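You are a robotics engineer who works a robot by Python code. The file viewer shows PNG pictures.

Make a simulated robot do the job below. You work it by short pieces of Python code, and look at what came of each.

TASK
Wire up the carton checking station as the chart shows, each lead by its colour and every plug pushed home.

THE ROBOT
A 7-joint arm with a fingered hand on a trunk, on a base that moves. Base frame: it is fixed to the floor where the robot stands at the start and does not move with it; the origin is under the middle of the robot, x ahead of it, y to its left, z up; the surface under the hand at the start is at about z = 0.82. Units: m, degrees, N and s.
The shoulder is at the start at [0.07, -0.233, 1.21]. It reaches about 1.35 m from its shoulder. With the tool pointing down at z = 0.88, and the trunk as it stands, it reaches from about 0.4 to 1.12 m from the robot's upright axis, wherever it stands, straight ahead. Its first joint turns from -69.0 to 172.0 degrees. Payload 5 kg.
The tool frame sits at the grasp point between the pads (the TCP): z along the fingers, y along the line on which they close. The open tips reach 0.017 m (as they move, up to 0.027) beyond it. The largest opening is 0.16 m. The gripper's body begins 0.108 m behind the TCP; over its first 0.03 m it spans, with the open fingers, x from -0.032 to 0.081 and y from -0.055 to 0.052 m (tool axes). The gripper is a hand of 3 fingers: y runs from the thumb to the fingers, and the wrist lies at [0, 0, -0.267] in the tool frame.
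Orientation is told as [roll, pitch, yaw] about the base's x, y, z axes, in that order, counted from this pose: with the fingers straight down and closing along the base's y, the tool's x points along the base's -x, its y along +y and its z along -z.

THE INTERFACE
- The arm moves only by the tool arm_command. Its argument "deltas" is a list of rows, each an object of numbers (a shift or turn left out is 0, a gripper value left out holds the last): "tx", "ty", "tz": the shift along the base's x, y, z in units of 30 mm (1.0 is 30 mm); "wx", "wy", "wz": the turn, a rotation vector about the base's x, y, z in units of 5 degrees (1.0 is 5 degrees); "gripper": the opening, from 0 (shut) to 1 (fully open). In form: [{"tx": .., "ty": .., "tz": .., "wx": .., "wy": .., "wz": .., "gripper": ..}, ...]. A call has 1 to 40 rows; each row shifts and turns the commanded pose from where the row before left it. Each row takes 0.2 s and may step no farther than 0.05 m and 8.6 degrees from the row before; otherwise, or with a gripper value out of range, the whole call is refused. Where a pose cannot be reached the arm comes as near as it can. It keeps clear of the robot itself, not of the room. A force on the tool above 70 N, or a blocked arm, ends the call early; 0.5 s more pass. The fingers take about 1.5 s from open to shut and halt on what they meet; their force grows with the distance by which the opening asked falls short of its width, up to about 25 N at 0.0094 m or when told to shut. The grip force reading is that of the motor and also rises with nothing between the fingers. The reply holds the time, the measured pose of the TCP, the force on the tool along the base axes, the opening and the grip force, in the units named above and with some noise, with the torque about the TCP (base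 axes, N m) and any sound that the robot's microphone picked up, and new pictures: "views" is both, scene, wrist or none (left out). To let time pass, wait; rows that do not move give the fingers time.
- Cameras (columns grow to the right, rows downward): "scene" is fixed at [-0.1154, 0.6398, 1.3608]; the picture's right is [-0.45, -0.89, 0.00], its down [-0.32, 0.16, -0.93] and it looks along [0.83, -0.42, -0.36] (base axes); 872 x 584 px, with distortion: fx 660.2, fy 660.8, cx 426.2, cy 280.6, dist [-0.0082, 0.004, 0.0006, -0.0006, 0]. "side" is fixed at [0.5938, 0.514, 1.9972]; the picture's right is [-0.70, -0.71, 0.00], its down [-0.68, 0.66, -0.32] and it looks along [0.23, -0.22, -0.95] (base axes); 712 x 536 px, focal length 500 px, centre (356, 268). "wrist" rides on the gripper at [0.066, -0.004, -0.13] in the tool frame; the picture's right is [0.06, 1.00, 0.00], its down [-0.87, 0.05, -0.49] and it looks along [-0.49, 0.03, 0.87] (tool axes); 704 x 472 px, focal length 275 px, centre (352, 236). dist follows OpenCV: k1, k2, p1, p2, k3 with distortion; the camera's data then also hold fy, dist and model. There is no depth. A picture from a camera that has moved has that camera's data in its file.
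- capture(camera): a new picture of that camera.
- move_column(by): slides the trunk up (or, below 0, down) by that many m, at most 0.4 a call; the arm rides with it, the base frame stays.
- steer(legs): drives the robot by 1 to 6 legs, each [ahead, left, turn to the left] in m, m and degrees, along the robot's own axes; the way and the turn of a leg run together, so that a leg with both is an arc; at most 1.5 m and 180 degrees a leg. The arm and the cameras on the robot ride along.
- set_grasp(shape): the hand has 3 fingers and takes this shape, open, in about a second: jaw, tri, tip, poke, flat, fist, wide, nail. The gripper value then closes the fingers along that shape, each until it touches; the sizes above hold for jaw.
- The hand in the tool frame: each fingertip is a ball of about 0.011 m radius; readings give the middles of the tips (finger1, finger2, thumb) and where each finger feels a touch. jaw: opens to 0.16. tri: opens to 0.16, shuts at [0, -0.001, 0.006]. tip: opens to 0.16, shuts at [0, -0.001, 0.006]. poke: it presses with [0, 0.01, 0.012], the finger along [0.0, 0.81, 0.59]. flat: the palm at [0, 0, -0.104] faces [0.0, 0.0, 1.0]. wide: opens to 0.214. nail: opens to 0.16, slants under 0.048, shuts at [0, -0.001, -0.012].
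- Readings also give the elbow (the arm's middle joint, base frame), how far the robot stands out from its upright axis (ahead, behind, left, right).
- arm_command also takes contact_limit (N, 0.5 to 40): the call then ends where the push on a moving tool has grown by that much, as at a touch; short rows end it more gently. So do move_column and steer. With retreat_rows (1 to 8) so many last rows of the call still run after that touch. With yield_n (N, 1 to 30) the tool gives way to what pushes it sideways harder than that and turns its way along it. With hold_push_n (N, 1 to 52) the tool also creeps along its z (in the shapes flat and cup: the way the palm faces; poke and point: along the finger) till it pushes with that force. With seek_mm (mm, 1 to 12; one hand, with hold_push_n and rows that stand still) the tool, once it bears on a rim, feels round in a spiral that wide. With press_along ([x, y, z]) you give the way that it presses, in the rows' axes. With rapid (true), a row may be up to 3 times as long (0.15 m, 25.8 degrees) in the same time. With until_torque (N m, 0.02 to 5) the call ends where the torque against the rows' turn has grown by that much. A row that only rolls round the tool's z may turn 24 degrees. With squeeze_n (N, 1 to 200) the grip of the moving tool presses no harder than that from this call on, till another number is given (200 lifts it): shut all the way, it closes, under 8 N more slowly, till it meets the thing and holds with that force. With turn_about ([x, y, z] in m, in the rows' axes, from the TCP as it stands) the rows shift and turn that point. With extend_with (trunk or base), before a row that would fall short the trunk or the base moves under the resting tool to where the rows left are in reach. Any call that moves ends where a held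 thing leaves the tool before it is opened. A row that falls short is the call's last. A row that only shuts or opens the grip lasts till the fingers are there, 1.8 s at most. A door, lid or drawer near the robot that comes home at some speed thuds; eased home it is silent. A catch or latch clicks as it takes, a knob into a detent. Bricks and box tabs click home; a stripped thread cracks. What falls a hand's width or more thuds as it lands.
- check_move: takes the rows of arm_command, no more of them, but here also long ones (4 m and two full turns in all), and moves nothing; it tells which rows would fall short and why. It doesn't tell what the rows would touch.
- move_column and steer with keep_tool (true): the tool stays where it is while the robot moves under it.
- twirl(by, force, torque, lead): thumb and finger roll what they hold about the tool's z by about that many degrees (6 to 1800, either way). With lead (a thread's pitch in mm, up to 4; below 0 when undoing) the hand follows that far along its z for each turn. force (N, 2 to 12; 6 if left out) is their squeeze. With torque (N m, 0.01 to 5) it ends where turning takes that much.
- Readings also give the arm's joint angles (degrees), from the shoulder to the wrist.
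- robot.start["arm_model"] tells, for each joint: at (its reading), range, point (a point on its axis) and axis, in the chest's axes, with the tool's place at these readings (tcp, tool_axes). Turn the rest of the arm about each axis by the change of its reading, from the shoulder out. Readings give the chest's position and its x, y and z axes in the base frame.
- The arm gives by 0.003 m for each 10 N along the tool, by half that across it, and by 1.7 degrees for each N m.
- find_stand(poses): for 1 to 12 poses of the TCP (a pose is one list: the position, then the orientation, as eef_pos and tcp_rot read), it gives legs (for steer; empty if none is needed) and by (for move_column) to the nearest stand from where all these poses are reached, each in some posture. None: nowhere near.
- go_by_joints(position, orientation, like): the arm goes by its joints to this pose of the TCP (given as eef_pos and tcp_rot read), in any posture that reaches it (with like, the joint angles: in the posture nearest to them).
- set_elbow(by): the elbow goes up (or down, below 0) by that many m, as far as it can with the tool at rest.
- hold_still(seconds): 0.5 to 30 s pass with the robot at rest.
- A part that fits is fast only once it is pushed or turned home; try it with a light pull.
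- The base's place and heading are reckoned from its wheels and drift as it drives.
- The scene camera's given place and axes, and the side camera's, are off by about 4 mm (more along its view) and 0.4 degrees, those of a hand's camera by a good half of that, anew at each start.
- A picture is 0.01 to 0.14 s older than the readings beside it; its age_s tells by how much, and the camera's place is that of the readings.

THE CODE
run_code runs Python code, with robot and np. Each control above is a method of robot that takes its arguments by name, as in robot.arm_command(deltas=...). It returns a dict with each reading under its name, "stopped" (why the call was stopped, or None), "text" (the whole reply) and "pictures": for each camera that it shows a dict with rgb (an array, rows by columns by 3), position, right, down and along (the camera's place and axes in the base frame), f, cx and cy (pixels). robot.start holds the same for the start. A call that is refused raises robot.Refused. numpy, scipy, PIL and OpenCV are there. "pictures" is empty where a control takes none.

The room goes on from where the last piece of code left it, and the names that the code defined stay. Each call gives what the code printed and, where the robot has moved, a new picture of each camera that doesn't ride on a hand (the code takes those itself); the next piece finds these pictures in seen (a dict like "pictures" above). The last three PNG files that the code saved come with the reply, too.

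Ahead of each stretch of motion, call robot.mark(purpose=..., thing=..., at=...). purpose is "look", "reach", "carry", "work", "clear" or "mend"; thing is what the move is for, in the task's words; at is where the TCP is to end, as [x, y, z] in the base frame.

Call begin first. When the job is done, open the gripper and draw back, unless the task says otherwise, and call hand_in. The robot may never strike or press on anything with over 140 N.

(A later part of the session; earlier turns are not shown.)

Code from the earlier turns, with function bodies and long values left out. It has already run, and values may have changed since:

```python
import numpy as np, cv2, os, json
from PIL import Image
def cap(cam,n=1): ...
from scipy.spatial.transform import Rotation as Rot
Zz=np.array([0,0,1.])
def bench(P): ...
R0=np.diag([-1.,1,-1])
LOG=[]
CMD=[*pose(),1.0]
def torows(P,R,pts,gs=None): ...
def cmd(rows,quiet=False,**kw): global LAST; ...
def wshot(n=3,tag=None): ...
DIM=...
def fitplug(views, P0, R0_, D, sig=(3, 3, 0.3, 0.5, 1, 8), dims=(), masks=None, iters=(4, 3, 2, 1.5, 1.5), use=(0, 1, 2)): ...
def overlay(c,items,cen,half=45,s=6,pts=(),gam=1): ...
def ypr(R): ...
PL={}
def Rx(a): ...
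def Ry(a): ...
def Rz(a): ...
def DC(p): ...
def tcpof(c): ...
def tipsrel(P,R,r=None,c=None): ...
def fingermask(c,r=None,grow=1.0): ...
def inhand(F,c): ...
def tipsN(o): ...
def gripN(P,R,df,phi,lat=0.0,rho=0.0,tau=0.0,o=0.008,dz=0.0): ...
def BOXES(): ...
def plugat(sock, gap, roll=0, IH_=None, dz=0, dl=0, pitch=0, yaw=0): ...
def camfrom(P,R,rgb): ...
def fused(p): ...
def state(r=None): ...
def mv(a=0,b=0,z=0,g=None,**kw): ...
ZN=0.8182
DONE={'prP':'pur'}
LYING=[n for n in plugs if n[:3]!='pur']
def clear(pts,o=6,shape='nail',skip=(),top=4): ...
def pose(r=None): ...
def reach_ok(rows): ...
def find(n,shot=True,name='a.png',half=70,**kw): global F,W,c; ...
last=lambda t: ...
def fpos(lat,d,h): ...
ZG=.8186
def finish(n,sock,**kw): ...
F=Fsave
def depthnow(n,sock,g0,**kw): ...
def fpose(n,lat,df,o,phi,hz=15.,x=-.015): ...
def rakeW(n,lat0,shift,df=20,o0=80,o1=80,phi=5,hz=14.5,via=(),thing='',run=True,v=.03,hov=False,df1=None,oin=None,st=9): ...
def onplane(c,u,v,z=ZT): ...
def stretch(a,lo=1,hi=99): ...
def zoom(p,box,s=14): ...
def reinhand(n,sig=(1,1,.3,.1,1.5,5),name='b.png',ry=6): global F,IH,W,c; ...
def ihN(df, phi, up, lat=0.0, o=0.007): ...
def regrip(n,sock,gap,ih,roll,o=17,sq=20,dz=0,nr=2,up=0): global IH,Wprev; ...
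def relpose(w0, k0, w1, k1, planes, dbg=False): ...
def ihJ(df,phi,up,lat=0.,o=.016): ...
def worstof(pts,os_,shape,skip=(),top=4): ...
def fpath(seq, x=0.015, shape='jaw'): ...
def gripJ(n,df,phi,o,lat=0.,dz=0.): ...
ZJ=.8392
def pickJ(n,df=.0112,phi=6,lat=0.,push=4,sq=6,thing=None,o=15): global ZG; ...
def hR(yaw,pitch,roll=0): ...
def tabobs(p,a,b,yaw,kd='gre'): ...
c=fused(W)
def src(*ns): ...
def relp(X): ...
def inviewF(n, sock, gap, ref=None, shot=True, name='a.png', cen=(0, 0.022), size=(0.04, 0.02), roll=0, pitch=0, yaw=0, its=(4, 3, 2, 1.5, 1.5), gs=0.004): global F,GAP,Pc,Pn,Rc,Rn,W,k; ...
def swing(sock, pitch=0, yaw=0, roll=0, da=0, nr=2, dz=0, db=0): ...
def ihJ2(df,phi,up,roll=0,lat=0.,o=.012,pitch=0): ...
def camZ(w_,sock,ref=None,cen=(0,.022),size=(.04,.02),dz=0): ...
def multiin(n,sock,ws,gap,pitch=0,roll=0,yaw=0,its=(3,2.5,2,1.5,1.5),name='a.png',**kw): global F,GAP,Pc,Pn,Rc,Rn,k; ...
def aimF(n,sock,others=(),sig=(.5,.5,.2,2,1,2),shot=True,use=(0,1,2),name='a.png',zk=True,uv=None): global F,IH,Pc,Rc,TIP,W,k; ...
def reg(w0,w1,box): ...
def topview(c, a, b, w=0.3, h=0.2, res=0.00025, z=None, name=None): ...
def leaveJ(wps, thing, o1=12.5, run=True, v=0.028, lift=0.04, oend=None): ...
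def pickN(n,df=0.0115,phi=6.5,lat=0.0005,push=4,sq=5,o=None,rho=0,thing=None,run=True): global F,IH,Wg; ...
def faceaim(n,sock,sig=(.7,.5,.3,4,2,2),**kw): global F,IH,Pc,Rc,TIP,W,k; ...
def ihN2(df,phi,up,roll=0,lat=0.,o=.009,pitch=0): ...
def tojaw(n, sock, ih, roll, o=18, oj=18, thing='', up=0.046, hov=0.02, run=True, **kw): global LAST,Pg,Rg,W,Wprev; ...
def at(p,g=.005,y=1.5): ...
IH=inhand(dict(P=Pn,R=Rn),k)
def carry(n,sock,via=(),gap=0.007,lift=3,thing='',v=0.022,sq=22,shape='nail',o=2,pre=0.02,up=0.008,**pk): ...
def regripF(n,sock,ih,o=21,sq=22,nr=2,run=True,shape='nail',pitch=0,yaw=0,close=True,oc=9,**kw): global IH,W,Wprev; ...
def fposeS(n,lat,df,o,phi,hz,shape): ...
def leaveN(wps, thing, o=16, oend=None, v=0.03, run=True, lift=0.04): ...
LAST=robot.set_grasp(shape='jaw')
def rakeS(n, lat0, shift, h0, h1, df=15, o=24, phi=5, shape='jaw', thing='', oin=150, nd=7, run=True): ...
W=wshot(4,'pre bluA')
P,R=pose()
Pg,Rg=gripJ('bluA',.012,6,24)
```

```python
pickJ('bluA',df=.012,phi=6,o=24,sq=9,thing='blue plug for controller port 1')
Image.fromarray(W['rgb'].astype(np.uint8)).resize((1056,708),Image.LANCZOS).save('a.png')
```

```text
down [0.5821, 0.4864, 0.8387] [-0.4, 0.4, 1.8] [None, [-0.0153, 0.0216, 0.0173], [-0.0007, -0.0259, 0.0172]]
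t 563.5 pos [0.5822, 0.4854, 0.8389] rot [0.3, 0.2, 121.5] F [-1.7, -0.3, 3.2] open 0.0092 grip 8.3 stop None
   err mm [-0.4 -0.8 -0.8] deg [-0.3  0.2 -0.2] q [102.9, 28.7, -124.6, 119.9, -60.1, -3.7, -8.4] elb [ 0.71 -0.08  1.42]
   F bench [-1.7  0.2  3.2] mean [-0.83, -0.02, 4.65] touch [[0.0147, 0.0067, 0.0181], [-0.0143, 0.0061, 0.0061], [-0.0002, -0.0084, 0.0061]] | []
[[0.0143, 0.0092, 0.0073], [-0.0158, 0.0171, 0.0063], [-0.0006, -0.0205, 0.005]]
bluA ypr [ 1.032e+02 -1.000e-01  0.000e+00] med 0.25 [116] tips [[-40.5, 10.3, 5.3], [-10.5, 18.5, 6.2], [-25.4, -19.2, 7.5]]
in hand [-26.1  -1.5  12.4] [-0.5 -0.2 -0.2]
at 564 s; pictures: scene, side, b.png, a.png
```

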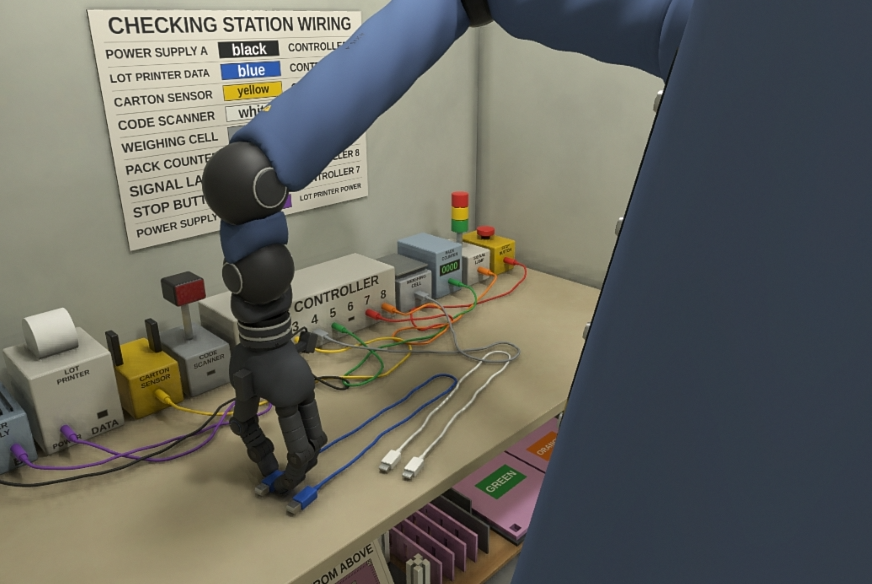

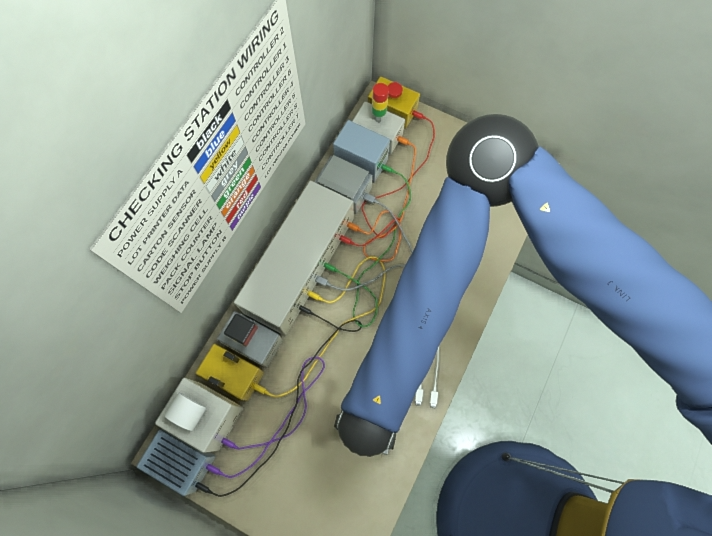

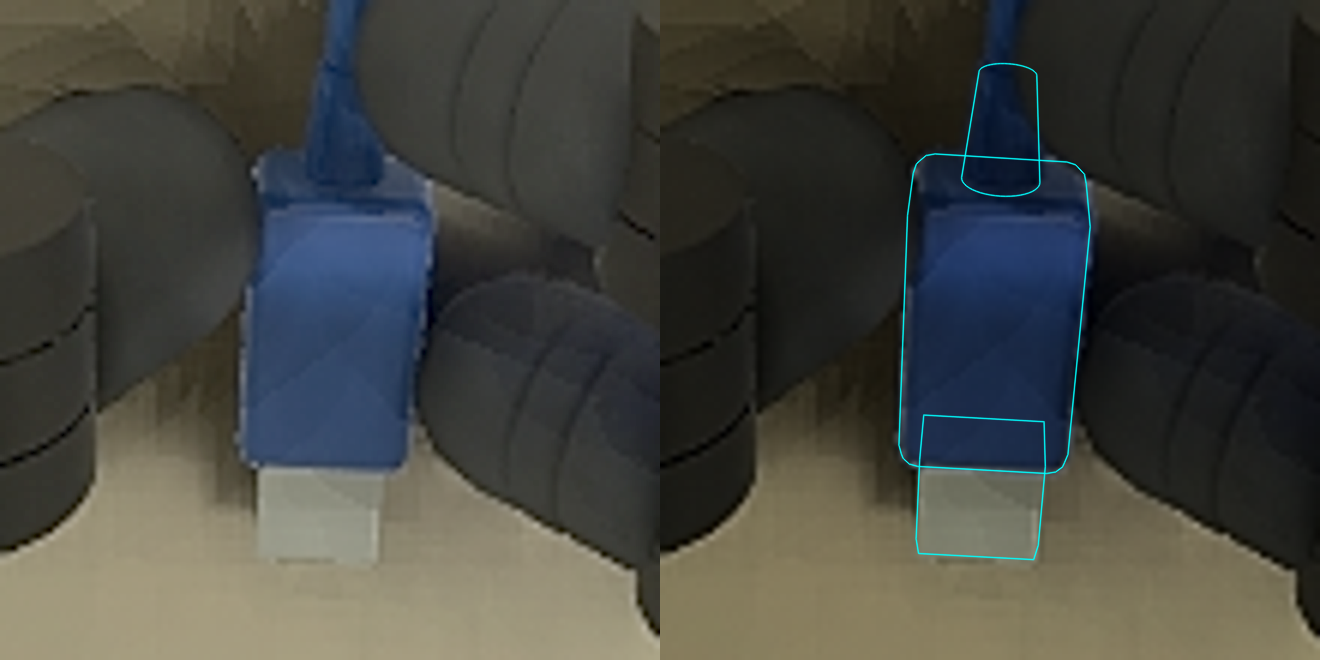

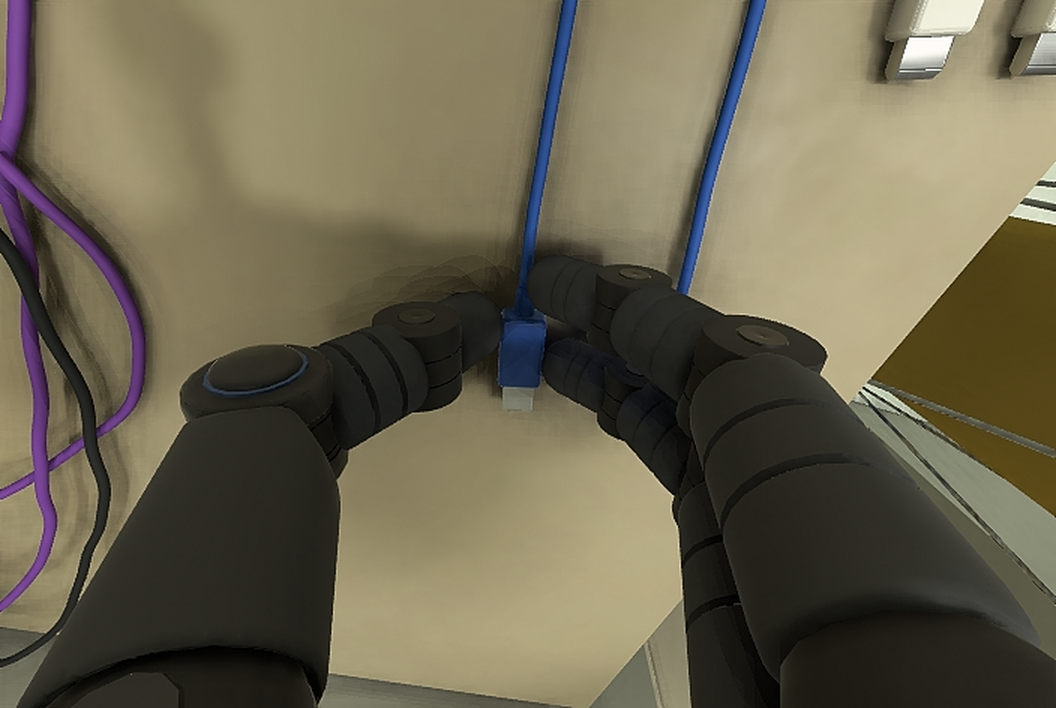

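```python
P1,R1=plugat('c1',DIM['blu']['pl']+.010)
robot.mark(purpose='carry',thing='blue plug to controller port 1',at=P1.tolist())
CMD[0],CMD[1]=pose()
r=cmd([mv(z=5),mv(z=8),mv(z=10)]); state(); print(r['fingertips'])
def inair(n,sig=(1.5,1,1,8,6,4),name='b.png'):
    global W,c,F,IH
    W=wshot(4,'air '+n); c=camfrom(*pose(),W['rgb']) if 0 else fused(W); P_,R_=tcpof(c); D=DIM[n[:3]]
    F=fitplug([c],P_+R_@IH[0],R_@IH[1],D,sig=sig,masks=[fingermask(c)],use=(0,1,2),iters=(3,2,1.5,1.5,1.2)); IH=inhand(F,c)
    print('in hand',(IH[0]*1000).round(1),Rot.from_matrix(R0@IH[1]).as_euler('ZYX',degrees=True).round(1),round(F['med'],2),'tips',tipsrel(F['P'],F['R'],c=c).tolist())
    Image.fromarray(np.hstack([overlay(c,[],F['P']-F['R'][:,0]*.012,55,6,gam=.7),overlay(c,[(F['P'],F['R'],F['D'])],F['P']-F['R'][:,0]*.012,55,6)])).save(name)
inair('bluA')
```

```text
t 564.5 pos [0.5825, 0.4859, 0.86] rot [-0.1, -0.1, 121.4] F [-0.5, 0.6, 0.1] open 0.009 grip 9.0 stop None
   err mm [ 0.4  0.4 -1.9] deg [ 0.5 -0.2 -0.1] q [104.5, 29.2, -123.6, 121.1, -61.2, -2.4, -7.7] elb [ 0.71 -0.08  1.43]
   F bench [-0.3  0.7  0.1] mean None touch [[0.0113, 0.0023, 0.0127], [-0.0148, 0.0073, 0.0067], [-0.0011, -0.0075, 0.0061]] | []
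[[0.0147, 0.0069, 0.0049], [-0.0154, 0.015, 0.0051], [-0.0002, -0.0172, 0.0039]]
in hand [-27.   -2.8  12.8] [-3.7 12.6 -2.7] 0.17 tips [[-43.0, 7.1, -1.2], [-14.1, 16.8, 5.5], [-27.1, -16.2, 2.3]]
at 565 s; pictures: scene, side, b.png
```

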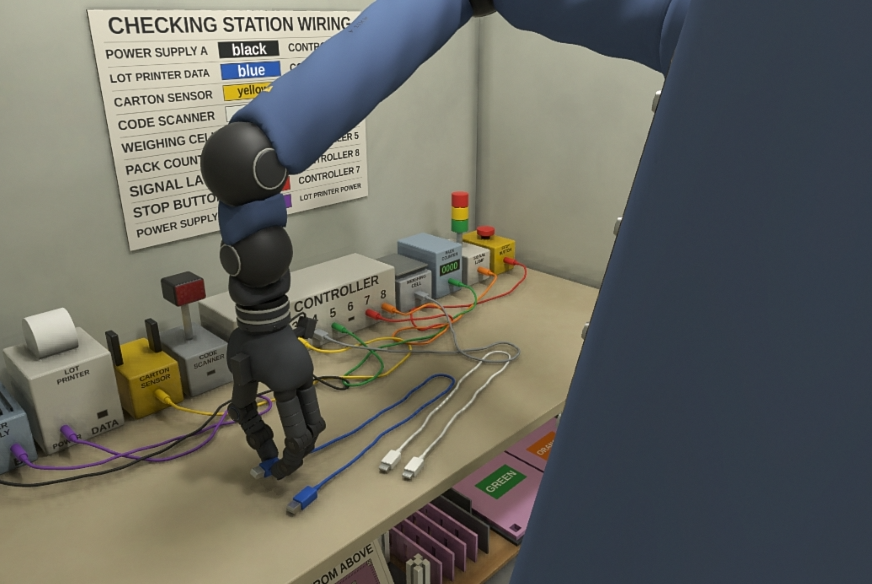

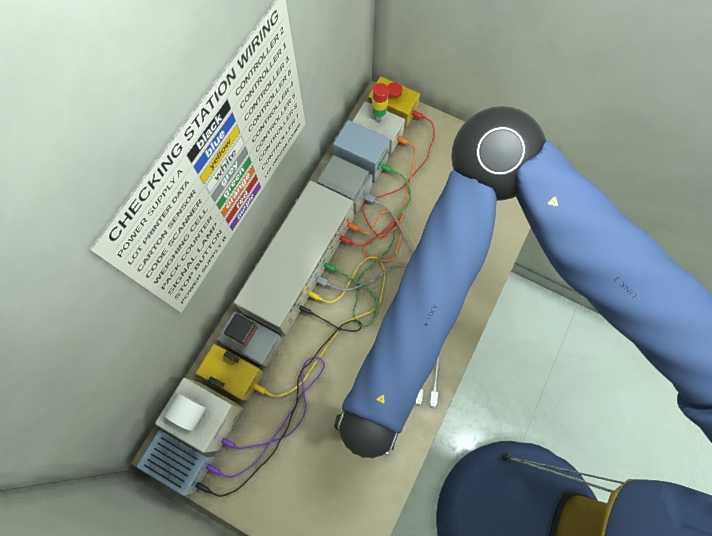

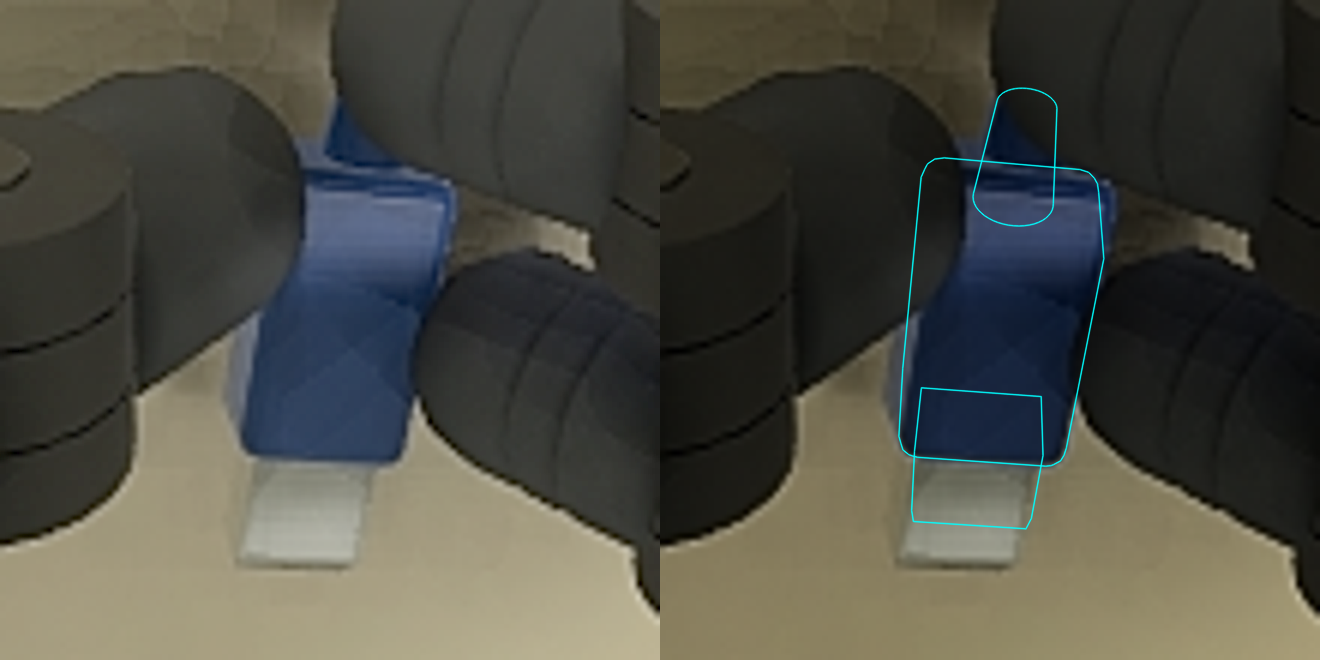

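```python
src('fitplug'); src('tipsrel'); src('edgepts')
P_,R_=tcpof(c); D=DIM['blu']; m=fingermask(c); res=[]
for ro in (-30,-20,-10,10,20,30):
  for pi in (-15,-5,5):
    for dz in (-.002,.001):
      Rp=R_@R0.T@Rz(-3)@Ry(pi)@Rx(ro); Pp=P_+R_@np.array([-.0265,-.003,.0125+dz])
      f_=fitplug([c],Pp,Rp,D,sig=(1.5,1.5,1.5,8,6,4),masks=[m],use=(0,1,2),iters=(4,3,2,1.5,1.2)); ih=inhand(f_,c)
      res.append((f_['med'],f_['n'],(ih[0]*1000).round(1),Rot.from_matrix(R0@ih[1]).as_euler('ZYX',degrees=True).round(1),f_))
res.sort(key=lambda t:t[0])
for t in res[:12]: print(round(t[0],2),t[1:4])
Image.fromarray(np.hstack([overlay(c,[(t[4]['P'],t[4]['R'],D)],F['P']-F['R'][:,0]*.012,55,4,gam=.7) for t in res[:3]])).save('b.png')
Image.fromarray(W['rgb'].astype(np.uint8)).resize((1056,708),Image.LANCZOS).save('a.png')
```

```text
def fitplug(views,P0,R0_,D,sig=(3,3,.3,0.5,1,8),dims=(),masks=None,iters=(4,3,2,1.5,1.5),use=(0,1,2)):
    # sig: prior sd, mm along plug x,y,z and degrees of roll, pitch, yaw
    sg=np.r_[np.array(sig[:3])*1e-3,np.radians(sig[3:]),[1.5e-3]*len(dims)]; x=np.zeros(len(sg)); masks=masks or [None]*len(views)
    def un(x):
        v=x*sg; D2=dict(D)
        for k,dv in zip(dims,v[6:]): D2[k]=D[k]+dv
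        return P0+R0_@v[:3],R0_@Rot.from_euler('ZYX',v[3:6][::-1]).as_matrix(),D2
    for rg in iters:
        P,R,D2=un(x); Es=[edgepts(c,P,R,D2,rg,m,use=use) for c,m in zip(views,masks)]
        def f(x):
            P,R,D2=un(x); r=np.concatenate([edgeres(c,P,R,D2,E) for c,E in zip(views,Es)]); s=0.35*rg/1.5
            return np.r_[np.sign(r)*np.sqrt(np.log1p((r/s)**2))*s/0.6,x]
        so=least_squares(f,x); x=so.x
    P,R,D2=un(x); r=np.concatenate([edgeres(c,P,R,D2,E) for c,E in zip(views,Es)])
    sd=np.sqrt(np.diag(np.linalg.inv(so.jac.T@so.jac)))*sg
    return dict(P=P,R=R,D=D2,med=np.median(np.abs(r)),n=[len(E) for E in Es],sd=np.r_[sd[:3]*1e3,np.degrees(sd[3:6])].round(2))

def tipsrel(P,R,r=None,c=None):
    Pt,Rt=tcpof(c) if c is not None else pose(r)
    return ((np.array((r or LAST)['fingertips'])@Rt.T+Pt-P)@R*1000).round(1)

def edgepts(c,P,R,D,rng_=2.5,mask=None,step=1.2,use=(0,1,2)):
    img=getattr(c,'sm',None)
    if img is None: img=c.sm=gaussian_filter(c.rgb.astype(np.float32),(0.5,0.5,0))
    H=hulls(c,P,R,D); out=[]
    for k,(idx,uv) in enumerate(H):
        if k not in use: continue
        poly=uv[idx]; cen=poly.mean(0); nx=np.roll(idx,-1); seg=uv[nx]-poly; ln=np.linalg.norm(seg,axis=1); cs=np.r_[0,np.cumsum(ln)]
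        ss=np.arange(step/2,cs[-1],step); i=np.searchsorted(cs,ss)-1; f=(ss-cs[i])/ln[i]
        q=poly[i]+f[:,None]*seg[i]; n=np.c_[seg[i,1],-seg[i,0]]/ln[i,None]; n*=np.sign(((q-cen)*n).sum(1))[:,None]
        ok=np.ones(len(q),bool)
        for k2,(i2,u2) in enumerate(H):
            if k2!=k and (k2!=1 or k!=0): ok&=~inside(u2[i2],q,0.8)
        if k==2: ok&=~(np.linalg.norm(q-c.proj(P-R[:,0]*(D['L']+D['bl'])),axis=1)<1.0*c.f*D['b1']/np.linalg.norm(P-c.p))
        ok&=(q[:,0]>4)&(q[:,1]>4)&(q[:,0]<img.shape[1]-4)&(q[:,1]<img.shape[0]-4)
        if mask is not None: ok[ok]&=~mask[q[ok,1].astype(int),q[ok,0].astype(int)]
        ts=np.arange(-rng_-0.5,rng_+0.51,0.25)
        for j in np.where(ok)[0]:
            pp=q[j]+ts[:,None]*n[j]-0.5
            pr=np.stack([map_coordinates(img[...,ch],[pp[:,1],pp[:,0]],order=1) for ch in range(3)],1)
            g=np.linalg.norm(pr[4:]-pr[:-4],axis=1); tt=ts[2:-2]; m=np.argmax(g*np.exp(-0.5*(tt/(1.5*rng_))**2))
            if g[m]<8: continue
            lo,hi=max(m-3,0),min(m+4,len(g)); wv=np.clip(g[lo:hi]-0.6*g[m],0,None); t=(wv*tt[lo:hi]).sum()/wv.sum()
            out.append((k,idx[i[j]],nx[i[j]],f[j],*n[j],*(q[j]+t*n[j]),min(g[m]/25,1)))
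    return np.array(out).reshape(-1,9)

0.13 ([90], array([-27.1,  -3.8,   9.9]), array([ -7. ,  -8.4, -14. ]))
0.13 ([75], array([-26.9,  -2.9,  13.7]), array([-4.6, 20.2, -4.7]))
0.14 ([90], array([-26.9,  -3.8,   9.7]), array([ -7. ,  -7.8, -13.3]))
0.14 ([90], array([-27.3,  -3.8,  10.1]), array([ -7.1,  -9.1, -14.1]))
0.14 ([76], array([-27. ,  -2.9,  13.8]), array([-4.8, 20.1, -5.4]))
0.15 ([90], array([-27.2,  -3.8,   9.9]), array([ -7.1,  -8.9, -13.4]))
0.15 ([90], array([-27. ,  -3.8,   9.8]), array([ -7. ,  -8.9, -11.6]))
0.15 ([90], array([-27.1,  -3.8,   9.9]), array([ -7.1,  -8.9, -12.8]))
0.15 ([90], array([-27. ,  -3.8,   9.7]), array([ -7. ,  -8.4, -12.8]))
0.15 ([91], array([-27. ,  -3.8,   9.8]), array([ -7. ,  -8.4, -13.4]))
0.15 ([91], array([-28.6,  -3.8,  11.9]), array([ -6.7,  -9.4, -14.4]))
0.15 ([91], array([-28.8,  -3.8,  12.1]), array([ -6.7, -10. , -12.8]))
at 565 s; pictures: b.png, a.png
```

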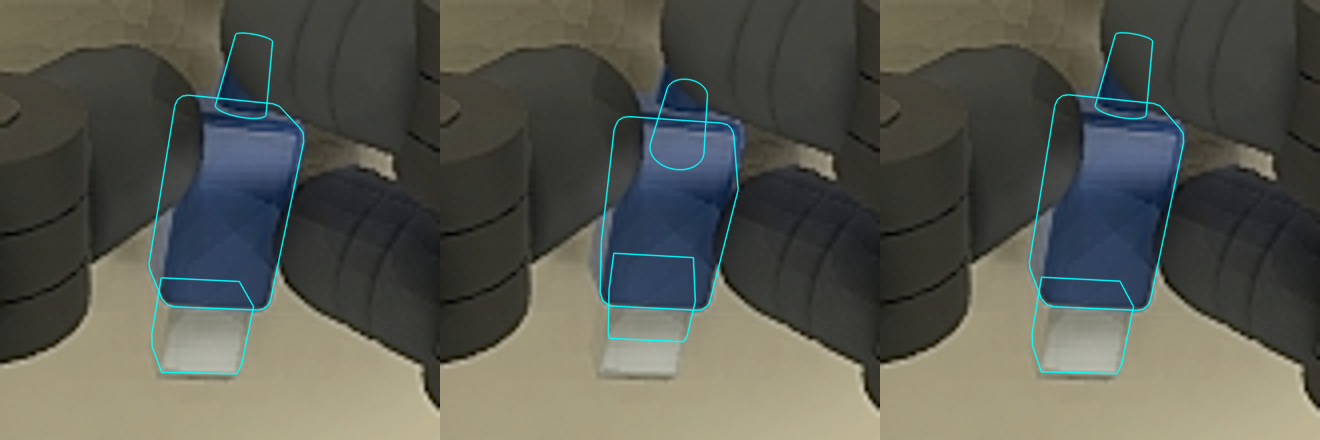

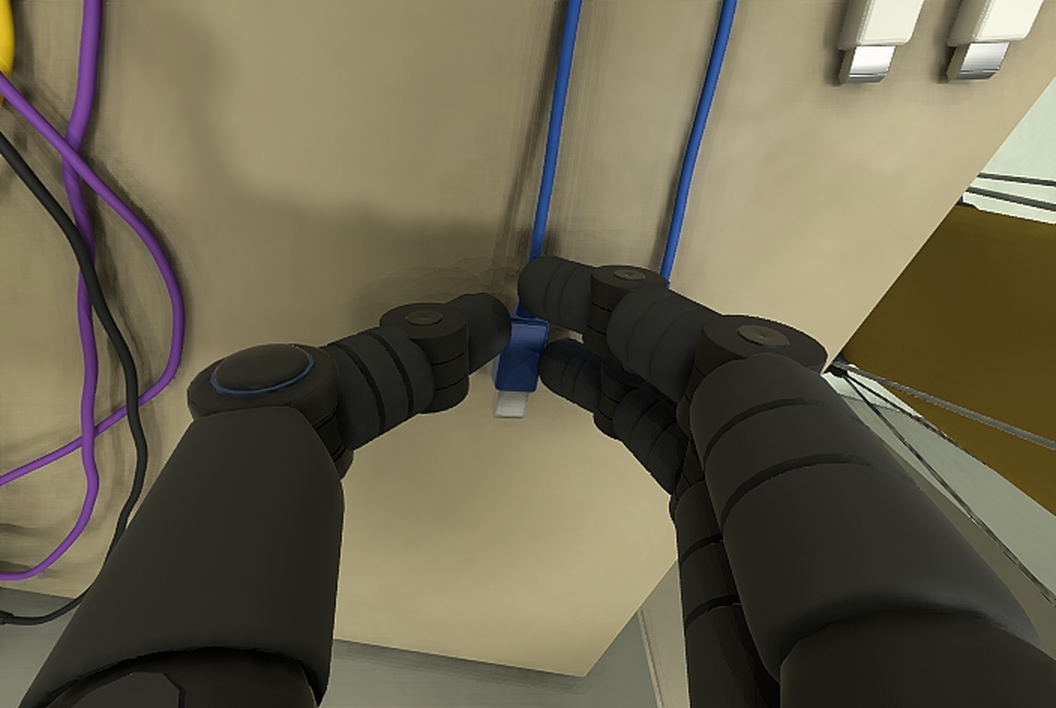

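```python
F=res[0][4]; IH=inhand(F,c); IHbad=IH
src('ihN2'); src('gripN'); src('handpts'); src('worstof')
LY0=list(LYING); LYING.remove('bluA')
for roll in (-15,-10,-5,0,3,5,10,15,20):
    ih=ihN2(.012,6.5,.001,roll=roll)
    print(roll,[ (o,clear([plugat('c1',g,IH_=ih)],o=o,shape='nail',top=2)) for g,o in ((.0,11),(.0055,20))])
```

```text
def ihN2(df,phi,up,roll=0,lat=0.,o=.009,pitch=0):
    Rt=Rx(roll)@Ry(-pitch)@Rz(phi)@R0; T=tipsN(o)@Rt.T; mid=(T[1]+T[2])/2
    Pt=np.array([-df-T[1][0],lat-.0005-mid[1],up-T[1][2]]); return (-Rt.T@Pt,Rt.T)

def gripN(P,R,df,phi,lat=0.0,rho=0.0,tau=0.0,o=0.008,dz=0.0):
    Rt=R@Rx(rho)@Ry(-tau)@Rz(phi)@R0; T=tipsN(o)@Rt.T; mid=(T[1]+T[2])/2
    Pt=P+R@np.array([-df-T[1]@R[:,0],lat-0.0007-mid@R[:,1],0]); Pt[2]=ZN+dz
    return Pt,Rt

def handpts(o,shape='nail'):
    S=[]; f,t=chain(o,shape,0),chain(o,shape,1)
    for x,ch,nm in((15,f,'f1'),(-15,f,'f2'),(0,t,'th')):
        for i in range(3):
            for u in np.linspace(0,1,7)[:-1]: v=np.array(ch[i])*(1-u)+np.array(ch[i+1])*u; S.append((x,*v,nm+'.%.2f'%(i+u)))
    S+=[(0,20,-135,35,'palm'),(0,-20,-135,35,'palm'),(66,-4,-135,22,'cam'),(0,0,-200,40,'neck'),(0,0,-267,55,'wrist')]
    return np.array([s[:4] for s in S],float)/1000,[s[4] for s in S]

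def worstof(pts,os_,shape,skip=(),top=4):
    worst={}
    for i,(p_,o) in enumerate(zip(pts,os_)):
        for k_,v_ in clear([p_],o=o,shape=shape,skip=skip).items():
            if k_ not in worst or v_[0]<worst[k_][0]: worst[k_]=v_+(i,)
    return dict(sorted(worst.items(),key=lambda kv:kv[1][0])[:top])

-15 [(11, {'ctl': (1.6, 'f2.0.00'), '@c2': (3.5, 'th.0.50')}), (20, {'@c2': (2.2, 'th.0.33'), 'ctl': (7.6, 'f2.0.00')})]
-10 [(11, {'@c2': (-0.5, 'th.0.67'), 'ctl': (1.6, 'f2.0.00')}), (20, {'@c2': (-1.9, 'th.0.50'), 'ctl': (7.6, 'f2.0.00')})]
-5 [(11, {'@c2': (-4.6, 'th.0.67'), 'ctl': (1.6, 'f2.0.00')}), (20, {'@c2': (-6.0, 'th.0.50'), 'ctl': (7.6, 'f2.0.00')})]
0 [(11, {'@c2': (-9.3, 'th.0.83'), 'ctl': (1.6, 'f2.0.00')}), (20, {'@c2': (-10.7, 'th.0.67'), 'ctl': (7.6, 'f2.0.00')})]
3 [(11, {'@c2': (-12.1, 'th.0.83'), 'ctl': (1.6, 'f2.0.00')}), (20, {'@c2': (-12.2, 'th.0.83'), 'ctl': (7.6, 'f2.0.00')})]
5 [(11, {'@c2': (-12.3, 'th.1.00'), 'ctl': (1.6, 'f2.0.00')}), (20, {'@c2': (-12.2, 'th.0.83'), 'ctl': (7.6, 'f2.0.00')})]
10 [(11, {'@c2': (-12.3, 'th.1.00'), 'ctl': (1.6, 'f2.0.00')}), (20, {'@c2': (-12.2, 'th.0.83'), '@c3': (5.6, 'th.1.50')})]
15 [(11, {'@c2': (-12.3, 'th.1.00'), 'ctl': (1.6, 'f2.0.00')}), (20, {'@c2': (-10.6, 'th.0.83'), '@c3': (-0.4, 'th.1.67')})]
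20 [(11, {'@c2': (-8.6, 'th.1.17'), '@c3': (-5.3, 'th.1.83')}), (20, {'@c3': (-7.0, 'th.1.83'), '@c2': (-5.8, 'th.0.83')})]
at 565 s; pictures: none, as the robot has not moved
```

```python
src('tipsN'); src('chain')
print(ZN,ZG,ZJ,tipsN(.008),tipsN(.02))
for i,(rows,kw,r) in enumerate(LOG):
    if kw.get('squeeze_n') in (5,6) and kw.get('hold_push_n'): print(i,r['time'] if 'time' in r else '',r['eef_pos'],r['opening'],r['finger_force'],r.get('touch'),r['fingertips'])
for roll in (0,3,6,10):
    ih=ihN2(.012,6.5,.001,roll=roll)
    print('prD',roll,[ (o,clear([plugat('prD',g,IH_=ih)],o=o,shape='nail',top=2)) for g,o in ((.0,11),(.0055,20))])
for rho in (-15,-12,-8,0):
    print(rho,[clear([gripN(*PL['bluA'],.0118,6.5,rho=rho)],o=o,shape='nail',top=2) for o in (22,10)])
```

```text
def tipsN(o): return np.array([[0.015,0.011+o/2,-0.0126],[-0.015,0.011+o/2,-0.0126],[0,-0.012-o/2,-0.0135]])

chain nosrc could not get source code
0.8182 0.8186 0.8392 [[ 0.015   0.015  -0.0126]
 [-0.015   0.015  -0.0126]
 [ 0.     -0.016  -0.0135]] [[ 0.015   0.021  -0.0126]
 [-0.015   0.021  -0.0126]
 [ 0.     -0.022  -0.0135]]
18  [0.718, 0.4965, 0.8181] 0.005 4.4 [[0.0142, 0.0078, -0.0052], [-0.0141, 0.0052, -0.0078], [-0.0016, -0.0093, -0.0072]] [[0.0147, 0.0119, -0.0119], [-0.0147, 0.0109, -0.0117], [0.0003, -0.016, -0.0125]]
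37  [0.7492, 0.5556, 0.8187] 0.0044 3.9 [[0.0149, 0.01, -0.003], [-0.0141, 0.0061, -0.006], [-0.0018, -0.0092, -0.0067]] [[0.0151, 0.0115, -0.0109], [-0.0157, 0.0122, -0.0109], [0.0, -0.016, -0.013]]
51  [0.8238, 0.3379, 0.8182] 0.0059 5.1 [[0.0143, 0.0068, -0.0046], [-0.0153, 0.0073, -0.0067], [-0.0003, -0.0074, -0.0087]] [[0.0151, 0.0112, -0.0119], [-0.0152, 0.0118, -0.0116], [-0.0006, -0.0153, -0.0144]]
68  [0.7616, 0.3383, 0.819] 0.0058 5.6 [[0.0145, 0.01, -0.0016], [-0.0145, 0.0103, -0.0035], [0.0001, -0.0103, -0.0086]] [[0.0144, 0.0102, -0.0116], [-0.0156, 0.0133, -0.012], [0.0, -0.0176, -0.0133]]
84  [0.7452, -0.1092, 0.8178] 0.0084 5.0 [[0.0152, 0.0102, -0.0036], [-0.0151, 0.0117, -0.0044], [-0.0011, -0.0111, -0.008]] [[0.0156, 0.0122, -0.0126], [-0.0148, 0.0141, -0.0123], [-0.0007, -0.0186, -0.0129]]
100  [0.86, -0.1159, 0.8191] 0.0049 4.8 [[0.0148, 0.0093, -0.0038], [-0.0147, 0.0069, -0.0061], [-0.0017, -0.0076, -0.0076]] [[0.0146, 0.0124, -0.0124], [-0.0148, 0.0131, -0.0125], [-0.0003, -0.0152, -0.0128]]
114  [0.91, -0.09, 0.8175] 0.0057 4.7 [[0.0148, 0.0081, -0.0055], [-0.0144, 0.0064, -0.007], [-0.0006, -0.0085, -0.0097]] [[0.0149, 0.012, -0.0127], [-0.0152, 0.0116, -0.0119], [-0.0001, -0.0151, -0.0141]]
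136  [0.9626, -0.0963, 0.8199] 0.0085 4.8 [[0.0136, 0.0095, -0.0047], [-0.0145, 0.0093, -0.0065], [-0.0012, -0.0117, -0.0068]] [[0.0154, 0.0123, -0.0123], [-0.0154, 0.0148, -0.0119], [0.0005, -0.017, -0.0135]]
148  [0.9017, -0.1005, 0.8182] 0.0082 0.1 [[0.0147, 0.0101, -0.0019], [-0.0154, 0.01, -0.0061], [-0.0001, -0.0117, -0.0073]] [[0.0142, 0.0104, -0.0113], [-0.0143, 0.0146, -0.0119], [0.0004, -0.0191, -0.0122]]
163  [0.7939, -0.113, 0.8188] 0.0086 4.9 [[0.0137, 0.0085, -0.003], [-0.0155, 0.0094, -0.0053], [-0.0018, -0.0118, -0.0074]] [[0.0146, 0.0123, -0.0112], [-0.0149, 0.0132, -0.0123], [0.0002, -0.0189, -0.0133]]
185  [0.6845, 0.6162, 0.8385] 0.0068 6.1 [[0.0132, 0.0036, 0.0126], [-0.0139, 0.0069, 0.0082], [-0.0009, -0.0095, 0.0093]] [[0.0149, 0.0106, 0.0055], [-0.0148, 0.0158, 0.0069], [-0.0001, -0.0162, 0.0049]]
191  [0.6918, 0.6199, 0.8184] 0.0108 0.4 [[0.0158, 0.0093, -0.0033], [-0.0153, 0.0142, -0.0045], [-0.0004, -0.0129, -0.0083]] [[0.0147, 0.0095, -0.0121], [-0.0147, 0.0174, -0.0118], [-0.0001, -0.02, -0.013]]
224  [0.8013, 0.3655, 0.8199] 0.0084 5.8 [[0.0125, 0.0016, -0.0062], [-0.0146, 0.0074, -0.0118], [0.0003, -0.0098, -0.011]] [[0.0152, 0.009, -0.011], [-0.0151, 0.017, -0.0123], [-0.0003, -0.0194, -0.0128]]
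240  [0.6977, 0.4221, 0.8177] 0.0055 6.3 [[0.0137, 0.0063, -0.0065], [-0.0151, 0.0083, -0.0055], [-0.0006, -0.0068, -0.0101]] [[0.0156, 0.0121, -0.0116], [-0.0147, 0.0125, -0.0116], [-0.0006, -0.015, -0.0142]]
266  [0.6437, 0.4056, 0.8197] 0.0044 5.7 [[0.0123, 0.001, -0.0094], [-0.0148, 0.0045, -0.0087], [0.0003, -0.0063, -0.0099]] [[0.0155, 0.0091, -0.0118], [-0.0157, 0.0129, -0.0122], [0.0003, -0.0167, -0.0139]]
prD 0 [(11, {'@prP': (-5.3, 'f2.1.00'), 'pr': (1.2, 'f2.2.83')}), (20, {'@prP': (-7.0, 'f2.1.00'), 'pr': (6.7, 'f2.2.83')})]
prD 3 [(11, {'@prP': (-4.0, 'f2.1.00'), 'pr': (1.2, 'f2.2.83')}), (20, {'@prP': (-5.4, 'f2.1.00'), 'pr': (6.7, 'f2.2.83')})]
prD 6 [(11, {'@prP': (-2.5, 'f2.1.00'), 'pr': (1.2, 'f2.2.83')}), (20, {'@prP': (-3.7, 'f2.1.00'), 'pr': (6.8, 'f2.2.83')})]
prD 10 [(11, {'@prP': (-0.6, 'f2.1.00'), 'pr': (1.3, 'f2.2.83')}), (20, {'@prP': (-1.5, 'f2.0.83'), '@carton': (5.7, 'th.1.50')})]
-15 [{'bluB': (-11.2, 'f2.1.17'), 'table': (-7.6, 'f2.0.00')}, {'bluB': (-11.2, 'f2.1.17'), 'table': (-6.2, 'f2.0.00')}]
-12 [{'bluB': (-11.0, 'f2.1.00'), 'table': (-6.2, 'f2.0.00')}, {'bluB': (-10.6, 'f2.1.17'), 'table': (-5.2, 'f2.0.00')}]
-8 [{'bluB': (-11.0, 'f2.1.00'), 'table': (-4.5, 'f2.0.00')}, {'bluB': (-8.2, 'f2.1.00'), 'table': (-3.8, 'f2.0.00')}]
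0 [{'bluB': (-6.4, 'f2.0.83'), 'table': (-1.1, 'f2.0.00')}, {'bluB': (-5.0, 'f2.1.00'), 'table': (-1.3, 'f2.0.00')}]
at 565 s; pictures: none, as the robot has not moved
```

```python
print(BOXES()); print(DIM['blu'],DIM['pur'],DIM['bla'])
for sock in ('c1','prD'):
  for phi in (18,21,24):
    for df in (.014,.017,.020):
        ih=ihJ2(df,phi,.0047,o=.011)
        print(sock,phi,df,[clear([plugat(sock,g,IH_=ih)],o=o,shape='jaw',top=2) for g,o in ((.0065,11),(.0055,18))])
for sock,rolls in (('prD',(0,3,6,8)),('c1',(0,-4,-8))):
  for roll in rolls:
    ih=ihN2(.012,6.5,.0045,roll=roll)
    print('nail',sock,roll,[ (o,clear([plugat(sock,g,IH_=ih)],o=o,shape='nail',top=2)) for g,o in ((.0055,10),(.0055,16))])
```

```text
{'ps': (np.float64(0.9690458348549769), 1.1, 0.49, 0.586, 0.897), 'pr': (np.float64(0.9690458348549769), 1.1, 0.377, 0.479, 0.94), 'roll': (1.02, 1.1, 0.39, 0.46, 1.0), 'carton': (np.float64(0.9690458348549769), 1.1, 0.286, 0.359, 0.893), 'posts': (1.015, 1.06, 0.286, 0.359, 0.94), 'scan': (np.float64(0.9690458348549769), 1.1, 0.2, 0.274, 0.893), 'head': (1.01, 1.08, 0.2, 0.27, 1.01), 'ctl': (np.float64(0.9690458348549769), 1.1, -0.153, 0.19, 0.925), 'weigh': (np.float64(0.9690458348549769), 1.1, -0.255, -0.167, 0.907), 'count': (np.float64(0.9690458348549769), 1.1, -0.347, -0.268, 0.927), 'lamp': (np.float64(0.9690458348549769), 1.1, -0.44, -0.366, 0.893), 'tower': (1.01, 1.06, -0.425, -0.38, 1.03), 'stop': (np.float64(0.9690458348549769), 1.1, -0.53, -0.455, 0.893), 'btn': (1.01, 1.06, -0.52, -0.465, 0.925), 'wallL': (0.47, 2, 0.613, 0.8, 3), 'wallR': (-1, 2, -0.9, -0.578, 3), 'back': (1.135, 2, -1, 1, 3)}
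{'k': 'f', 'L': 0.0277, 'w': 0.016, 'h': 0.013, 'pl': 0.0113, 'pw': 0.012, 'ph': 0.008, 'bl': 0.01, 'b0': 0.007, 'b1': 0.005, 'fr': 0.0019050050568643713, 'tl': 0.002, 'ti': 0.0003} {'k': 'r', 'L': 0.027, 'w': 0.0118, 'pl': 0.0095, 'pw': 0.0055, 'bl': 0.01, 'b0': 0.0072, 'b1': 0.0048} {'k': 'r', 'L': 0.027, 'w': 0.0118, 'pl': 0.0095, 'pw': 0.0055, 'bl': 0.01, 'b0': 0.0072, 'b1': 0.0048}
c1 18 0.014 [{'ctl': (-0.7, 'th.2.00'), '@c2': (3.7, 'th.0.17')}, {'ctl': (-2.4, 'th.2.00'), '@c2': (1.0, 'th.0.17')}]
c1 18 0.017 [{'ctl': (2.3, 'th.2.00'), '@c2': (3.7, 'th.0.17')}, {'ctl': (0.6, 'th.2.00'), '@c2': (1.0, 'th.0.17')}]
c1 18 0.02 [{'@c2': (3.9, 'th.0.33'), 'ctl': (5.3, 'th.2.00')}, {'@c2': (1.0, 'th.0.17'), 'ctl': (3.6, 'th.2.00')}]
c1 21 0.014 [{'ctl': (-4.4, 'th.2.00'), '@c2': (3.7, 'th.0.17')}, {'ctl': (-6.2, 'th.2.00'), '@c2': (1.0, 'th.0.17')}]
c1 21 0.017 [{'ctl': (-1.4, 'th.2.00'), '@c2': (3.7, 'th.0.17')}, {'ctl': (-3.2, 'th.2.00'), '@c2': (1.0, 'th.0.17')}]
c1 21 0.02 [{'ctl': (1.6, 'th.2.00'), '@c2': (3.7, 'th.0.17')}, {'ctl': (-0.2, 'th.2.00'), '@c2': (1.0, 'th.0.17')}]
c1 24 0.014 [{'ctl': (-8.1, 'th.2.00'), '@c2': (3.7, 'th.0.17')}, {'ctl': (-10.0, 'th.2.00'), '@c2': (1.1, 'th.0.17')}]
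c1 24 0.017 [{'ctl': (-5.1, 'th.2.00'), '@c2': (3.7, 'th.0.17')}, {'ctl': (-7.0, 'th.2.00'), '@c2': (1.1, 'th.0.17')}]
c1 24 0.02 [{'ctl': (-2.1, 'th.2.00'), '@c2': (3.7, 'th.0.17')}, {'ctl': (-4.0, 'th.2.00'), '@c2': (1.1, 'th.0.17')}]
prD 18 0.014 [{'carton': (4.2, 'th.1.50'), 'pr': (8.6, 'th.1.17')}, {'carton': (2.6, 'th.1.50'), '@prP': (7.3, 'f2.0.67')}]
prD 18 0.017 [{'carton': (7.1, 'th.1.50'), '@prP': (9.0, 'f2.0.83')}, {'carton': (5.5, 'th.1.50'), '@prP': (7.3, 'f2.0.67')}]
prD 18 0.02 [{'@prP': (9.4, 'f2.0.67'), 'carton': (10.0, 'th.1.50')}, {'@prP': (7.7, 'f2.0.67'), 'carton': (8.4, 'th.1.50')}]
prD 21 0.014 [{'carton': (1.2, 'th.1.50'), 'pr': (6.1, 'th.1.17')}, {'carton': (-0.5, 'th.1.50'), 'pr': (5.3, 'th.1.00')}]
prD 21 0.017 [{'carton': (4.1, 'th.1.50'), 'pr': (8.8, 'th.1.17')}, {'carton': (2.4, 'th.1.50'), '@prP': (7.5, 'f2.0.67')}]
prD 21 0.02 [{'carton': (7.0, 'th.1.50'), '@prP': (9.6, 'f2.0.67')}, {'carton': (5.3, 'th.1.50'), '@prP': (8.0, 'f2.0.67')}]
prD 24 0.014 [{'carton': (-1.7, 'th.1.50'), 'pr': (3.6, 'th.1.17')}, {'carton': (-3.4, 'th.1.50'), 'pr': (2.8, 'th.1.00')}]
prD 24 0.017 [{'carton': (1.2, 'th.1.50'), 'pr': (6.2, 'th.1.17')}, {'carton': (-0.7, 'th.1.50'), 'pr': (5.5, 'th.1.00')}]
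prD 24 0.02 [{'carton': (4.0, 'th.1.50'), 'pr': (8.9, 'th.1.17')}, {'carton': (2.2, 'th.1.50'), 'pr': (8.1, 'th.1.17')}]
nail prD 0 [(10, {'@prP': (-2.2, 'f2.1.00'), 'pr': (6.8, 'f2.2.83')}), (16, {'@prP': (-3.3, 'f2.1.00'), 'pr': (6.8, 'f2.2.83')})]
nail prD 3 [(10, {'@prP': (-0.9, 'f2.1.00'), 'pr': (7.0, 'f2.2.83')}), (16, {'@prP': (-1.7, 'f2.1.00'), 'pr': (7.0, 'f2.2.83')})]
nail prD 6 [(10, {'@prP': (0.5, 'f2.1.00'), 'pr': (7.1, 'f2.0.00')}), (16, {'@prP': (-0.2, 'f2.1.00'), 'pr': (7.2, 'f2.2.83')})]
nail prD 8 [(10, {'@prP': (1.5, 'f2.1.00'), 'pr': (7.1, 'f2.0.00')}), (16, {'@prP': (0.9, 'f2.1.00'), 'pr': (7.3, 'f2.2.83')})]
nail c1 0 [(10, {'@c2': (-5.8, 'th.0.83'), 'ctl': (7.1, 'f2.0.00')}), (16, {'@c2': (-6.8, 'th.0.67'), 'ctl': (7.4, 'f2.0.00')})]
nail c1 -4 [(10, {'@c2': (-2.2, 'th.0.67'), 'ctl': (7.1, 'f2.0.00')}), (16, {'@c2': (-3.1, 'th.0.67'), 'ctl': (7.4, 'f2.0.00')})]
nail c1 -8 [(10, {'@c2': (1.1, 'th.0.67'), 'ctl': (7.1, 'f2.0.00')}), (16, {'@c2': (0.2, 'th.0.50'), 'ctl': (7.4, 'f2.0.00')})]
at 565 s; pictures: none, as the robot has not moved
```

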